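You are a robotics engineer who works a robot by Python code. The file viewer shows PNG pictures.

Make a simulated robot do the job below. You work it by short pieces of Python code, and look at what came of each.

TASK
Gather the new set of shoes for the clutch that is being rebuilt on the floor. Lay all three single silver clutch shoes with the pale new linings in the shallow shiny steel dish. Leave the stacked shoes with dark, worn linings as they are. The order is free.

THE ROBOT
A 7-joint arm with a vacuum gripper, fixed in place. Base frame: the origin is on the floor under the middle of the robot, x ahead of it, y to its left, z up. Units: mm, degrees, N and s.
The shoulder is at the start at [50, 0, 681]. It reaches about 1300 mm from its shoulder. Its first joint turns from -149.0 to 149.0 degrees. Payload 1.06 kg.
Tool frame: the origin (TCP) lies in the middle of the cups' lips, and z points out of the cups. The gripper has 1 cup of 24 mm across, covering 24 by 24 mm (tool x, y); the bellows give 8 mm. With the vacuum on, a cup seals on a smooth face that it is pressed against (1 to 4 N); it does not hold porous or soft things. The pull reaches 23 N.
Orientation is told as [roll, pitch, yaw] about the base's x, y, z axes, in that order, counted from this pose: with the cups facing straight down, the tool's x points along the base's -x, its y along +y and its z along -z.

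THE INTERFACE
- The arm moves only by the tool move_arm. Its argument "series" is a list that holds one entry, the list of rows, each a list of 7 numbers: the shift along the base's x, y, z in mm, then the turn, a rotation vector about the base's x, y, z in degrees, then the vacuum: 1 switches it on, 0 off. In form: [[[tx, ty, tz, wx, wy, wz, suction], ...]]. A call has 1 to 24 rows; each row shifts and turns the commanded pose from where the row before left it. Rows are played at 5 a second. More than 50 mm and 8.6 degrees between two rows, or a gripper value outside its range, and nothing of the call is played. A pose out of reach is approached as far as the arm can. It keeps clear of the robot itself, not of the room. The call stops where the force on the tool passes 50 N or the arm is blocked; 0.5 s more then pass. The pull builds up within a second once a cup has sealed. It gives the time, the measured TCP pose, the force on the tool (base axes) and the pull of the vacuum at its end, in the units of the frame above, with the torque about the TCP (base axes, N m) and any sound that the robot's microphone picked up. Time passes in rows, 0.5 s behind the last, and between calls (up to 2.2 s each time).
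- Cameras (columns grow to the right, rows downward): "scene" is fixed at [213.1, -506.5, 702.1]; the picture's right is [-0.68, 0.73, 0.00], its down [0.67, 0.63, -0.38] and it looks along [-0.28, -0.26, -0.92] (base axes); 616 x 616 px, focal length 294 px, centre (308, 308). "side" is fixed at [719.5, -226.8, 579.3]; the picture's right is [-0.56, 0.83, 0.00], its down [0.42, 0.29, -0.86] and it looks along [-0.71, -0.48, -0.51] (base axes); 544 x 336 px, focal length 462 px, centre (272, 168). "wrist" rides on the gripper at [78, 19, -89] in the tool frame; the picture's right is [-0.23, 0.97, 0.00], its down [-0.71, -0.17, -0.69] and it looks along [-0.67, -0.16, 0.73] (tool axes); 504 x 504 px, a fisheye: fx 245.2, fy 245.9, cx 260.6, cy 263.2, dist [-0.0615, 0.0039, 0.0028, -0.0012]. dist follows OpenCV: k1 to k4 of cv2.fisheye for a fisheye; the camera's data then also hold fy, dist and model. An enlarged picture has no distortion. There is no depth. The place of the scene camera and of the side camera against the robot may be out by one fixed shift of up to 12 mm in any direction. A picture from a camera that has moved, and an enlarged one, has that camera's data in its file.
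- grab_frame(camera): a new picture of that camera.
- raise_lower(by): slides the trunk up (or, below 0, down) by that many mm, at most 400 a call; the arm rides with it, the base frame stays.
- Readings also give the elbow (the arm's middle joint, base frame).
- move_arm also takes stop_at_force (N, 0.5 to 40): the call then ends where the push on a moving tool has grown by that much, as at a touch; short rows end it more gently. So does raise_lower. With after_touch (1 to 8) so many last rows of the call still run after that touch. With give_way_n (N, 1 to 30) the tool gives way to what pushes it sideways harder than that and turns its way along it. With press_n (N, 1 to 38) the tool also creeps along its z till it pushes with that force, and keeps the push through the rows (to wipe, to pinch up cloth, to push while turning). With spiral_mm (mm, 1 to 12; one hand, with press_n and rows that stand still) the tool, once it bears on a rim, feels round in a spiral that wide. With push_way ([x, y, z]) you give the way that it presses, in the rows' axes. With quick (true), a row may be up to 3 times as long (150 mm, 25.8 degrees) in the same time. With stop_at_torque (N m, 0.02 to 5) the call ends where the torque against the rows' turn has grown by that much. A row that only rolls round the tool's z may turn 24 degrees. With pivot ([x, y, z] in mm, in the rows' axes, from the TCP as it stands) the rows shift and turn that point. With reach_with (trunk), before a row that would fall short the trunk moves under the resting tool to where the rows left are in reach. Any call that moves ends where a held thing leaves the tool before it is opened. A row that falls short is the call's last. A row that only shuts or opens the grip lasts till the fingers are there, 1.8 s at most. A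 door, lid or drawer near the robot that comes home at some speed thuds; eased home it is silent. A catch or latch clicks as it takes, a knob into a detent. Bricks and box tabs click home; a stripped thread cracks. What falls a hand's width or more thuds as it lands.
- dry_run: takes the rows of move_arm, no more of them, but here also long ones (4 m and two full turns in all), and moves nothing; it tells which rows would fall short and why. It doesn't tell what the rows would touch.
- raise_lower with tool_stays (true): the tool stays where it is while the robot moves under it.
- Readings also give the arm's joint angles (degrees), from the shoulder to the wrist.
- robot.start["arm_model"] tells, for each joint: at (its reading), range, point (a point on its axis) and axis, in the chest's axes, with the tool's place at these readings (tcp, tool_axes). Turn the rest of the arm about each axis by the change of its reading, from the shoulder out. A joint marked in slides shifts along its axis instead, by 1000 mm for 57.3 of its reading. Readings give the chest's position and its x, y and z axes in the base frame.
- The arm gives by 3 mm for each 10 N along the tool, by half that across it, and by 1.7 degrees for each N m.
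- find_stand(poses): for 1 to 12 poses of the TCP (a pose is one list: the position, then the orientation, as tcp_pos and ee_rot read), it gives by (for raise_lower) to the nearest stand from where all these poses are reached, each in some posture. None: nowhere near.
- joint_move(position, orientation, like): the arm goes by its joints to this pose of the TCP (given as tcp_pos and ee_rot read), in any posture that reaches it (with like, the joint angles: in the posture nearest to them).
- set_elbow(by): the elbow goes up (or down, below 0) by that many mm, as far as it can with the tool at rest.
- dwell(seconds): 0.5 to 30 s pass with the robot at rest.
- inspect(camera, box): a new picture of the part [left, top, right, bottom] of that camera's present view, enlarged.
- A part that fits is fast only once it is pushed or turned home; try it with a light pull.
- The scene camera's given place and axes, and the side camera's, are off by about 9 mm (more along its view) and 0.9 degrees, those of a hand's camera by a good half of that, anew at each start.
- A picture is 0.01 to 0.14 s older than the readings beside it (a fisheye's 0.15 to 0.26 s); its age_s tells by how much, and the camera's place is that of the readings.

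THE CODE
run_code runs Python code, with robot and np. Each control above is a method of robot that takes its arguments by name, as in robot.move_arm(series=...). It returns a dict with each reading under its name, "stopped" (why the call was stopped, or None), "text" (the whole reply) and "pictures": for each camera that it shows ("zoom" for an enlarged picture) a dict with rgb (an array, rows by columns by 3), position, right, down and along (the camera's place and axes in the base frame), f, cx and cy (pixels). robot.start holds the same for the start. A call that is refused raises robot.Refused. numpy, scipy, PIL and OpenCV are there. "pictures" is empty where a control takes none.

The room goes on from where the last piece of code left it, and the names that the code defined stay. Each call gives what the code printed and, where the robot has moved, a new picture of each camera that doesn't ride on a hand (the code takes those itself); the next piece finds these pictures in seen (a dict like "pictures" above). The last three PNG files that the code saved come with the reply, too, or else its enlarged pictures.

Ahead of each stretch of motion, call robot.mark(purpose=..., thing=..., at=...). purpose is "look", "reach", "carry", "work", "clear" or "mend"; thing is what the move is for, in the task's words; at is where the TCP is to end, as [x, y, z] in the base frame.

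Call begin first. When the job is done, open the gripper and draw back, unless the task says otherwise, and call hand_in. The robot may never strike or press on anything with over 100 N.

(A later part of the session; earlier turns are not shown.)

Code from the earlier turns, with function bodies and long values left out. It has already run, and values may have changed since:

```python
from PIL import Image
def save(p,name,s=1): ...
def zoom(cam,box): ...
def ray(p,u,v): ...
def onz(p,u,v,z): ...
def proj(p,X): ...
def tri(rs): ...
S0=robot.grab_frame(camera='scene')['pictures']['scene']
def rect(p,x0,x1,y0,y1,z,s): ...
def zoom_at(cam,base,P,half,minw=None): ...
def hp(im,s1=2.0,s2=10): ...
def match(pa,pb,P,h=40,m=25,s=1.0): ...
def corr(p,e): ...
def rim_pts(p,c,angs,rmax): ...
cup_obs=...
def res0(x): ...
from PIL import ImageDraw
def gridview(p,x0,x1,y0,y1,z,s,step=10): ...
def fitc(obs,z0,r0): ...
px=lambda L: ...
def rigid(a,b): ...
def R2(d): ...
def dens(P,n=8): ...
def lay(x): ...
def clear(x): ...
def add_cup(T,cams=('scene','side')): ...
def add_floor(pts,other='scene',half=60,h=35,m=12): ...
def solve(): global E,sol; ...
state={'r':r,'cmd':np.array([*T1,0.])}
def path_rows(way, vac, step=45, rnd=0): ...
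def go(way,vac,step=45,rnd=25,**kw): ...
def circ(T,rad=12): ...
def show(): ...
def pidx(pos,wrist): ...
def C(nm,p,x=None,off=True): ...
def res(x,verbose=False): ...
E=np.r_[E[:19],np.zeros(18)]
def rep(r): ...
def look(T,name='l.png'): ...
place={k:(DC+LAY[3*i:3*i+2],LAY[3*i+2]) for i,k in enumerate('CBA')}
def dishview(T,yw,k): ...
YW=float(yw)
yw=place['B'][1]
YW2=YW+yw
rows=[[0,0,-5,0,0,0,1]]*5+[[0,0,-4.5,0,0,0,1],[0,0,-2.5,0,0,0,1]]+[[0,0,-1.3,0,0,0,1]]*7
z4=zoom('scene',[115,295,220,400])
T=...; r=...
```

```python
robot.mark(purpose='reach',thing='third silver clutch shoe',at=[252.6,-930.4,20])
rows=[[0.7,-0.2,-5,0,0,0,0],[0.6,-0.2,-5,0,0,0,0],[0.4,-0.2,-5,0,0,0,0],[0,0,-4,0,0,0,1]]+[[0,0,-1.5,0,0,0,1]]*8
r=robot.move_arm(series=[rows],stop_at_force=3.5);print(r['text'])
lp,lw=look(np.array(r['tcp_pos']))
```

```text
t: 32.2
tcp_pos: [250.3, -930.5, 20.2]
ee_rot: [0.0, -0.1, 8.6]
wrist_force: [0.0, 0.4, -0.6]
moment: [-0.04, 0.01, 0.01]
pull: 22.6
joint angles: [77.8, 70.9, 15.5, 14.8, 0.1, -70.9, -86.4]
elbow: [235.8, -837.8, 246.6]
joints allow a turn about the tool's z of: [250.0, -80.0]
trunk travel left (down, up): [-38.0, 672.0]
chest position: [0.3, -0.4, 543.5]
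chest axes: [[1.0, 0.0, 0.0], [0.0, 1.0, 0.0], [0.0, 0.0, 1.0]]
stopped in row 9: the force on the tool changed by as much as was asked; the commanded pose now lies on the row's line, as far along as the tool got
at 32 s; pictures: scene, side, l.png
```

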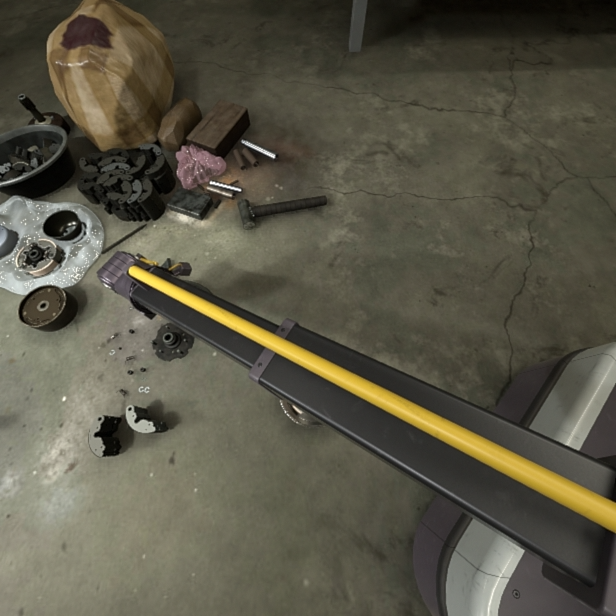

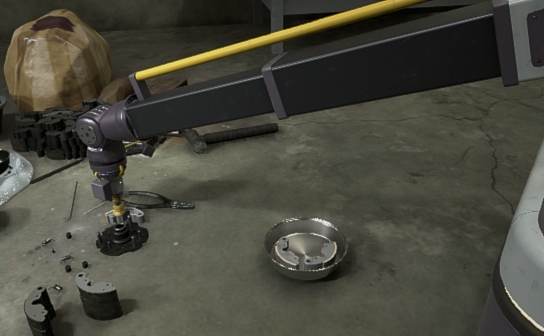

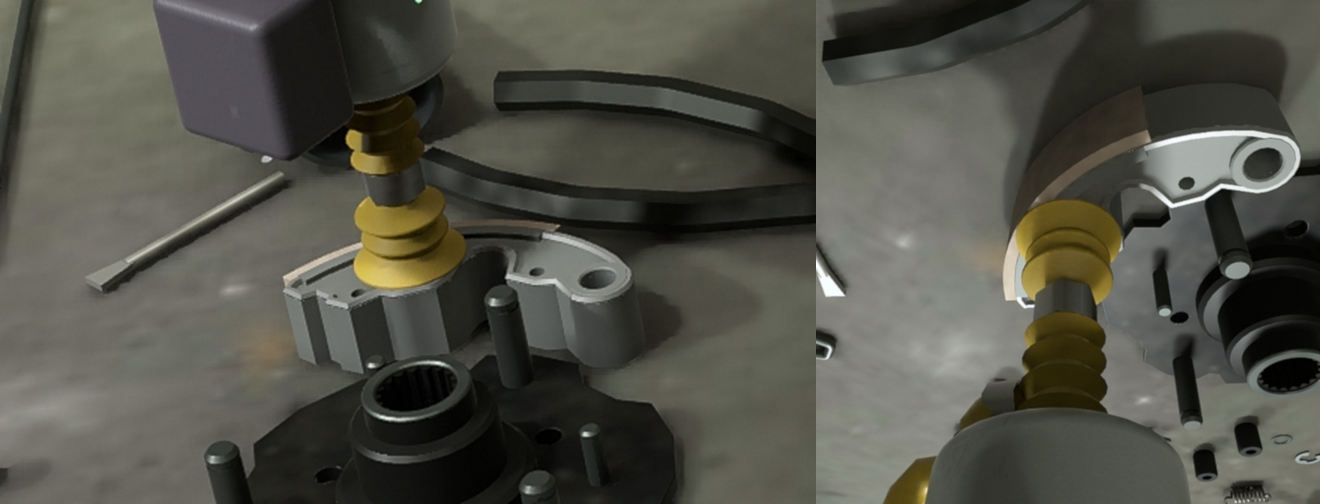

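```python
state['cmd']=np.array([252.9,-931.2,20.2,YW2]);yw=place['A'][1];YW3=YW2+yw
robot.mark(purpose='carry',thing='third silver clutch shoe to the steel dish',at=[116.5,-575.8,34])
r=go([(250.5,-931.2,110,YW2),(116.5,-575.8,105,YW3),(116.5,-575.8,68,YW3)],1,step=35,rnd=40)
T=np.array(r['tcp_pos']);_=dishview(T,yw,'A')
```

```text
{'t': 35.9, 'tcp_pos': [115.2, -575.7, 68.1], 'ee_rot': [0.0, 0.0, -4.2], 'wrist_force': [0.5, -0.4, -1.8], 'moment': [0.03, -0.01, 0.01], 'pull': 22.9, 'stopped': None}
at 36 s; pictures: scene, side, c.png, w.png
```

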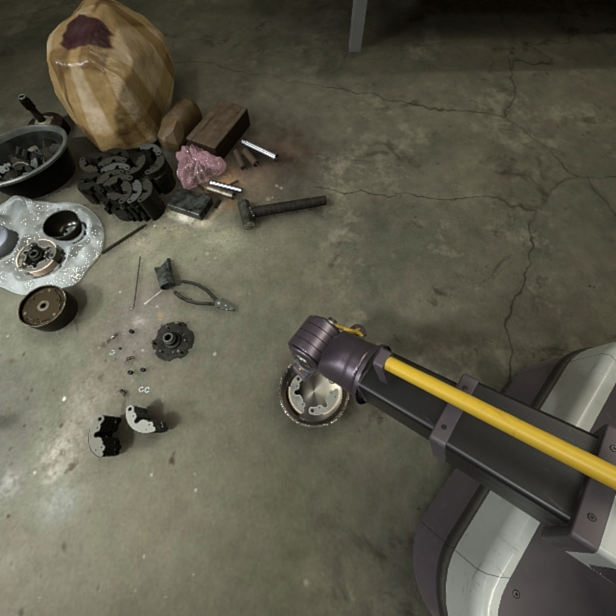

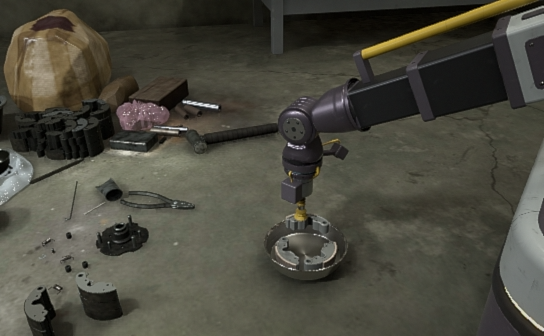

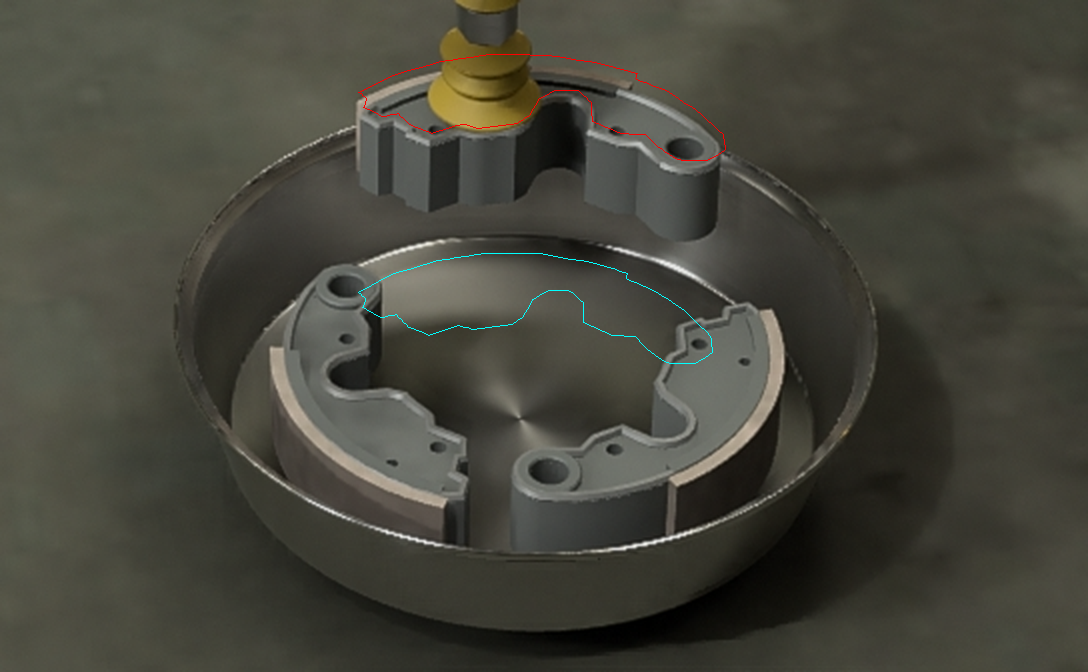

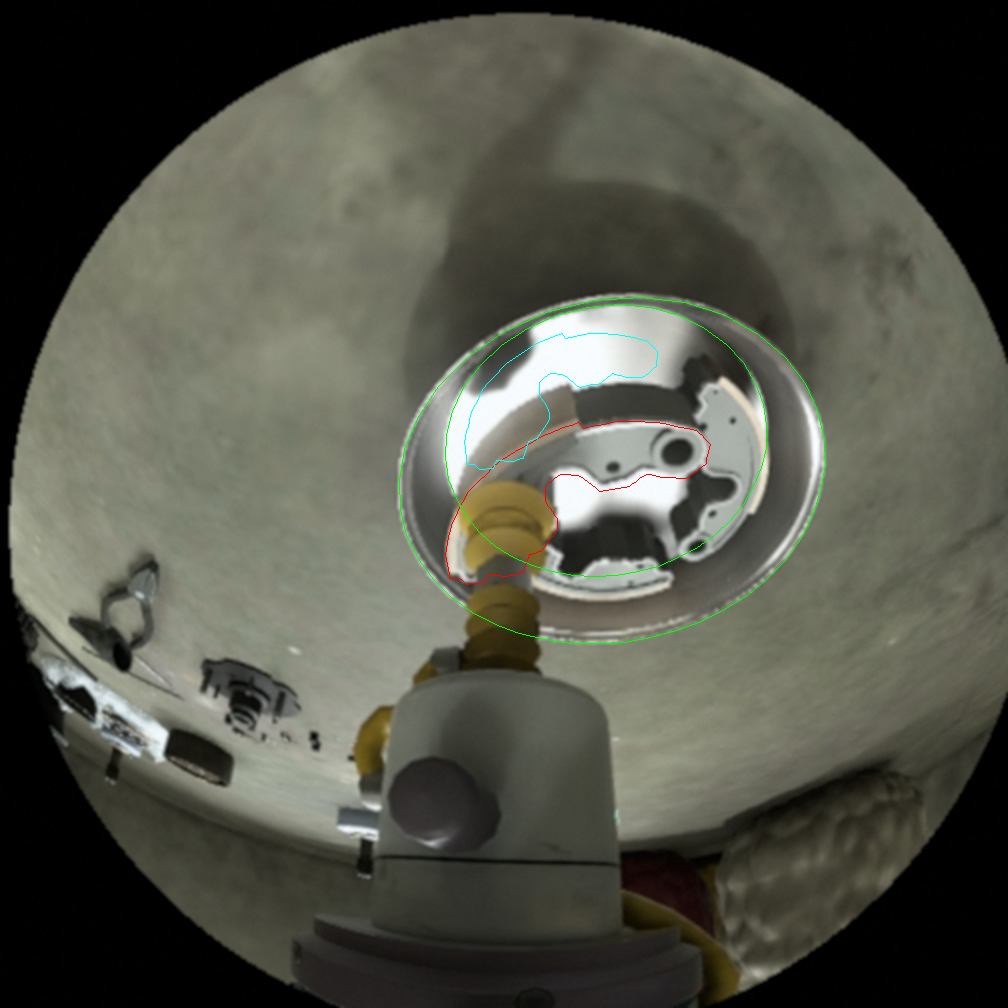

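```python
rows=[[0,0,-5,0,0,0,1]]*5+[[0,0,-4.5,0,0,0,1],[0,0,-2.5,0,0,0,1]]+[[0,0,-1.3,0,0,0,1]]*7
r=robot.move_arm(series=[rows],stop_at_force=3);print(r['text'])
T=np.array(r['tcp_pos']);save(zoom('side',[250,205,366,285]),'c.png',2)
```

```text
t: 38.3
tcp_pos: [115.9, -574.7, 35.2]
ee_rot: [0.0, 0.0, -4.2]
wrist_force: [-0.2, -0.1, 0.0]
moment: [0.05, 0.03, 0.03]
pull: 23.4
joint angles: [83.5, 61.4, 5.4, 4.8, 0.0, -61.4, -79.3]
elbow: [106.0, -487.4, 276.8]
joints allow a turn about the tool's z of: [250.0, -90.0]
trunk travel left (down, up): [-38.0, 672.0]
chest position: [0.3, -0.4, 543.5]
chest axes: [[1.0, 0.0, 0.0], [0.0, 1.0, 0.0], [0.0, 0.0, 1.0]]
stopped in row 9: the force on the tool changed by as much as was asked; the commanded pose now lies on the row's line, as far along as the tool got
at 38 s; pictures: scene, side, c.png
```

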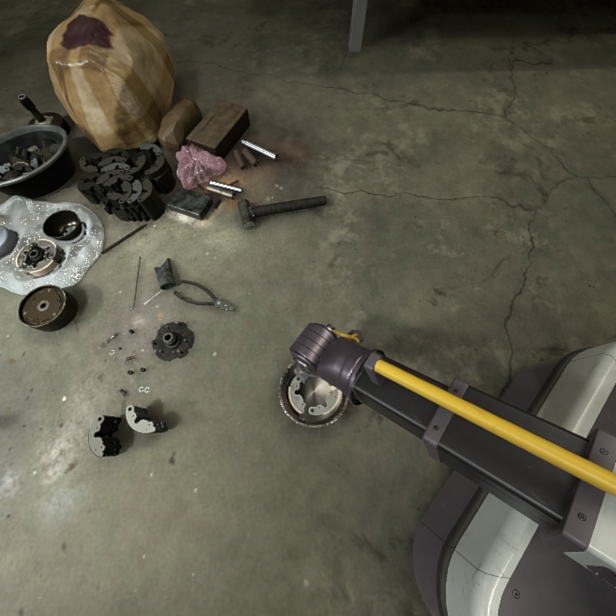

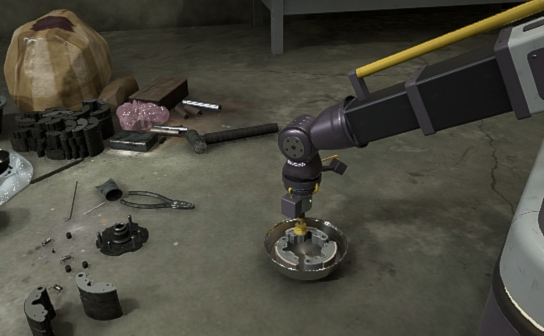

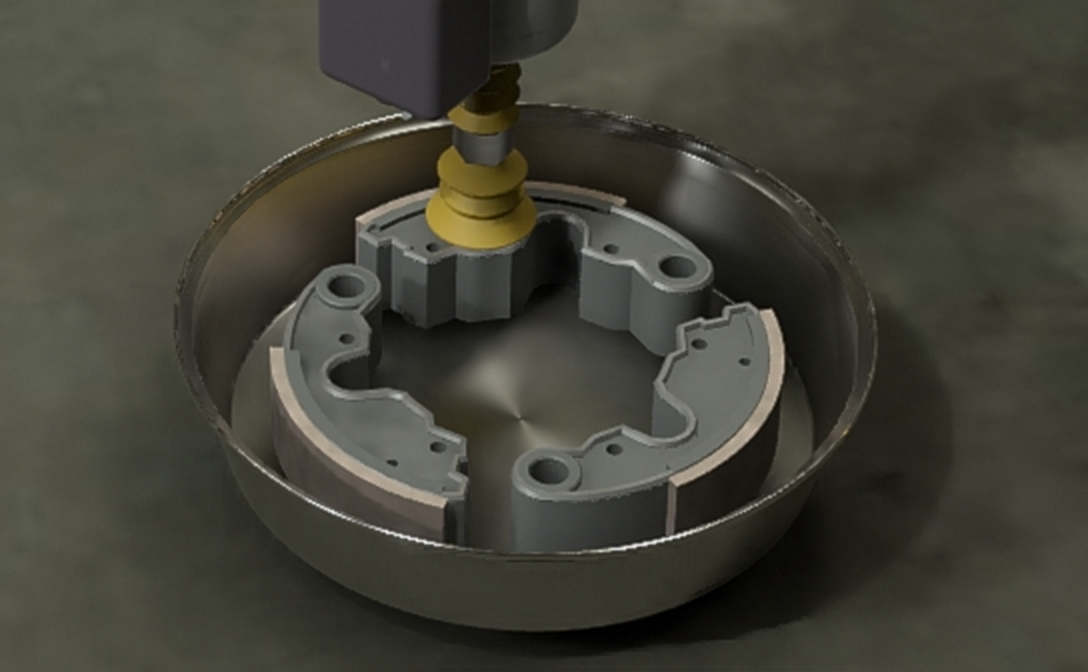

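```python
state['cmd']=np.array([116.5,-575.8,35.2,YW3])
robot.mark(purpose='clear',thing='third silver clutch shoe',at=[116.5,-575.8,190])
r=robot.move_arm(series=[[[0,0,0,0,0,0,0]]]);rep(r)
if r['pull']<1:
    r=go([(116.5,-575.8,190,YW3)],0)
save(zoom('side',[250,205,366,285]),'c.png',2)
S1=robot.grab_frame(camera='scene')['pictures']['scene']
Image.fromarray(np.hstack([S0['rgb'][80:480,:370],S1['rgb'][80:480,:370]])).resize((1480,800),Image.LANCZOS).save('cmp.png')
save(zoom('scene',[0,130,190,320]),'rest.png',1.5)
```

```text
{'t': 38.9, 'tcp_pos': [116.0, -574.7, 35.0], 'ee_rot': [0.0, 0.0, -4.2], 'wrist_force': [0.4, 0.7, 0.4], 'moment': [0.02, 0.0, 0.04], 'pull': 0.0, 'stopped': None}
{'t': 40.4, 'tcp_pos': [114.4, -574.1, 190.0], 'ee_rot': [0.0, 0.0, -4.2], 'wrist_force': [0.1, -0.5, 0.3], 'moment': [-0.02, 0.01, -0.03], 'pull': 0.0, 'stopped': None}
at 40 s; pictures: scene, side, c.png, cmp.png, rest.png
```

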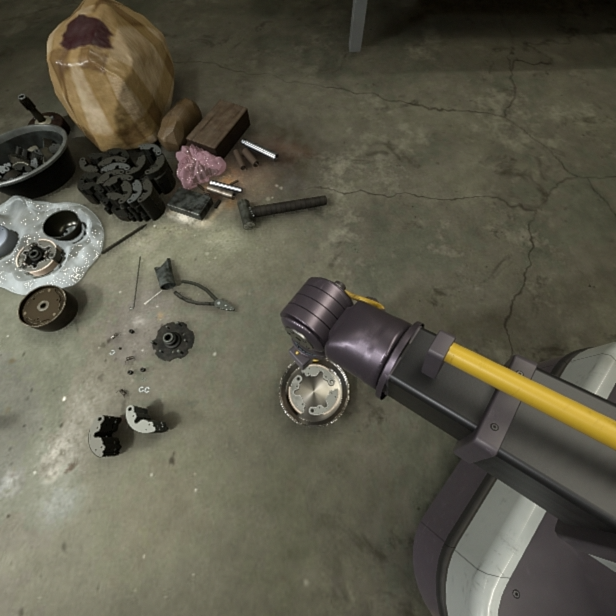

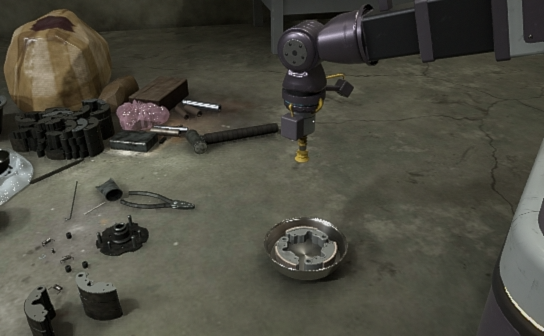

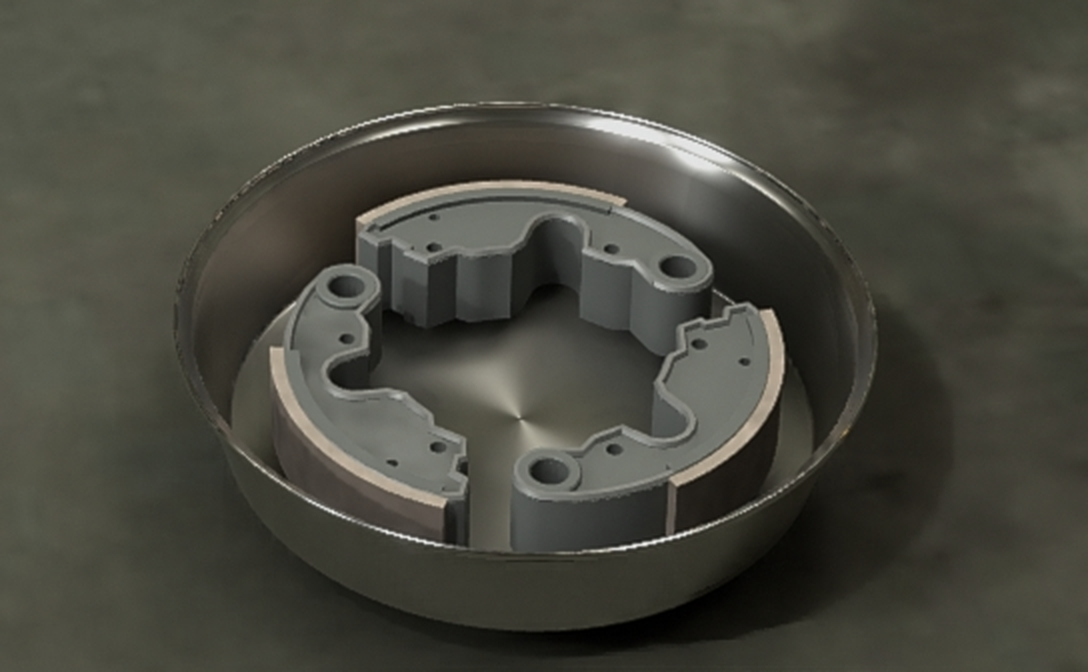

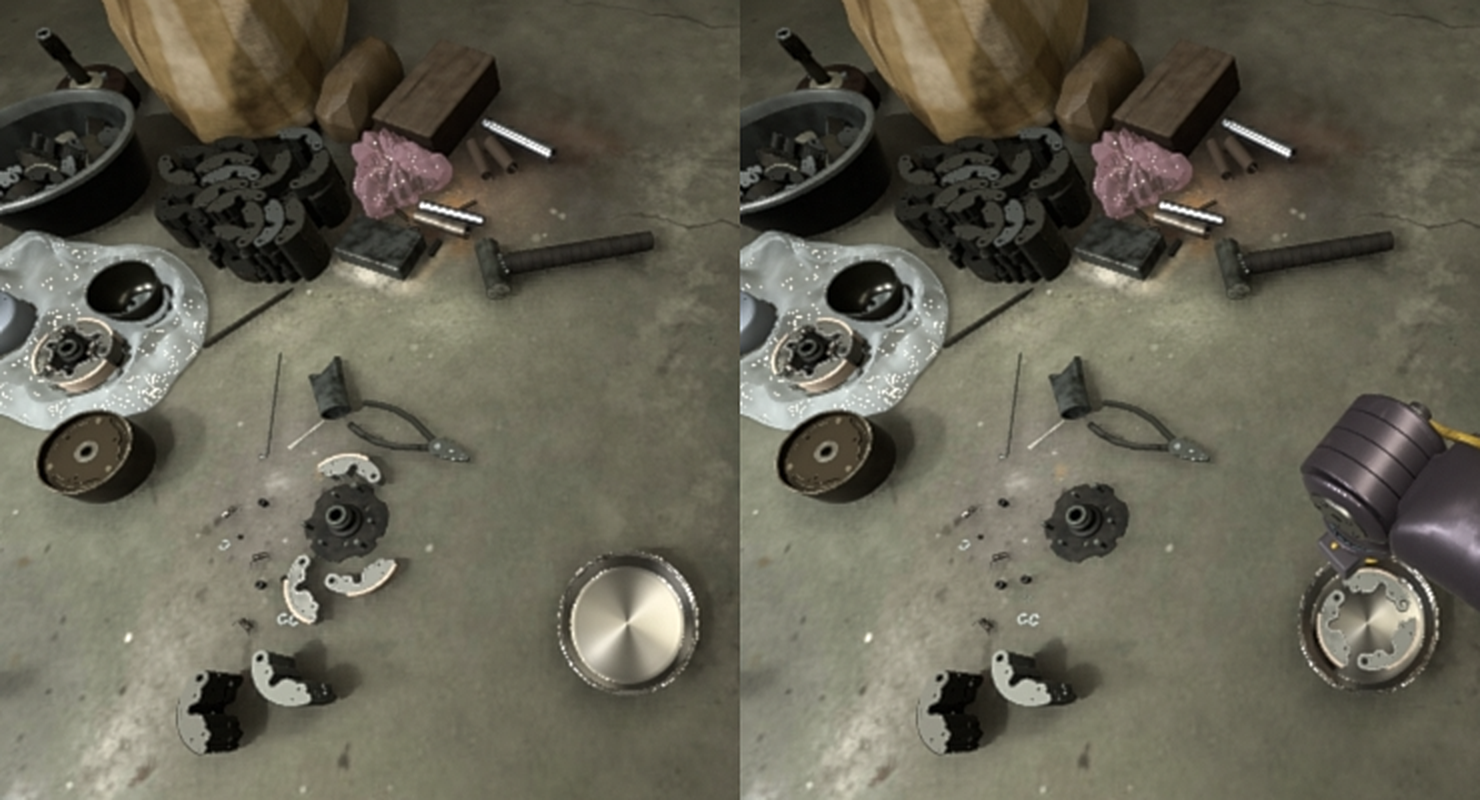

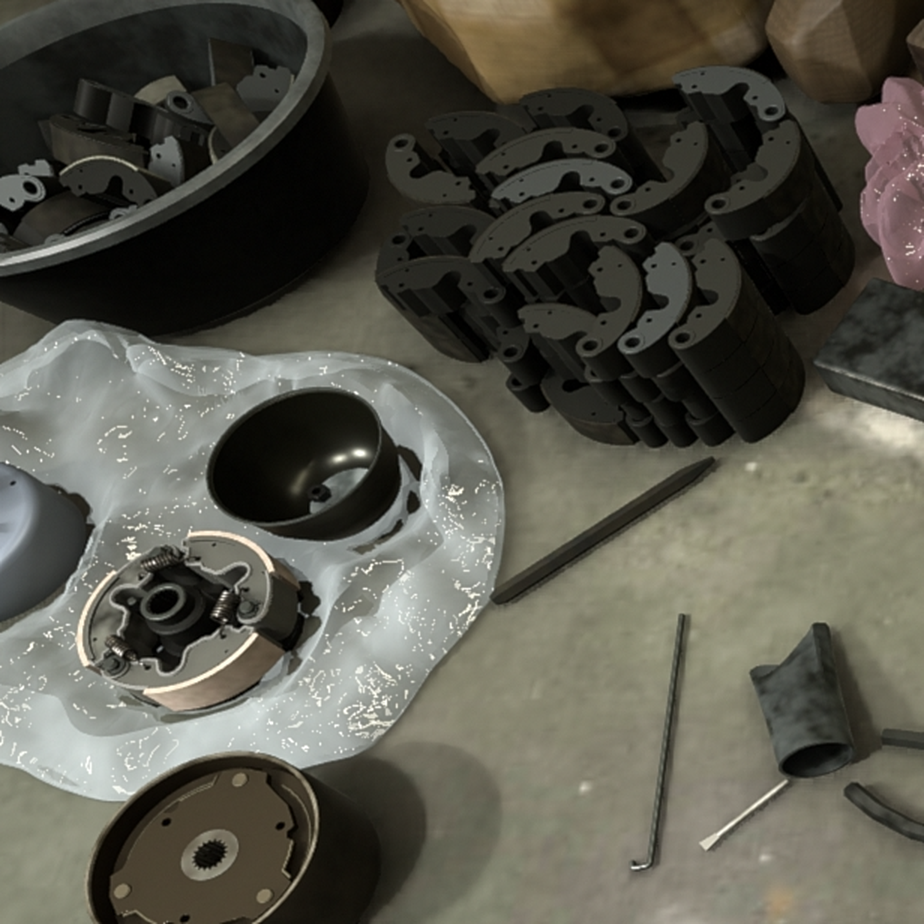

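Request:
hand_in()

```text
Handed in.
```

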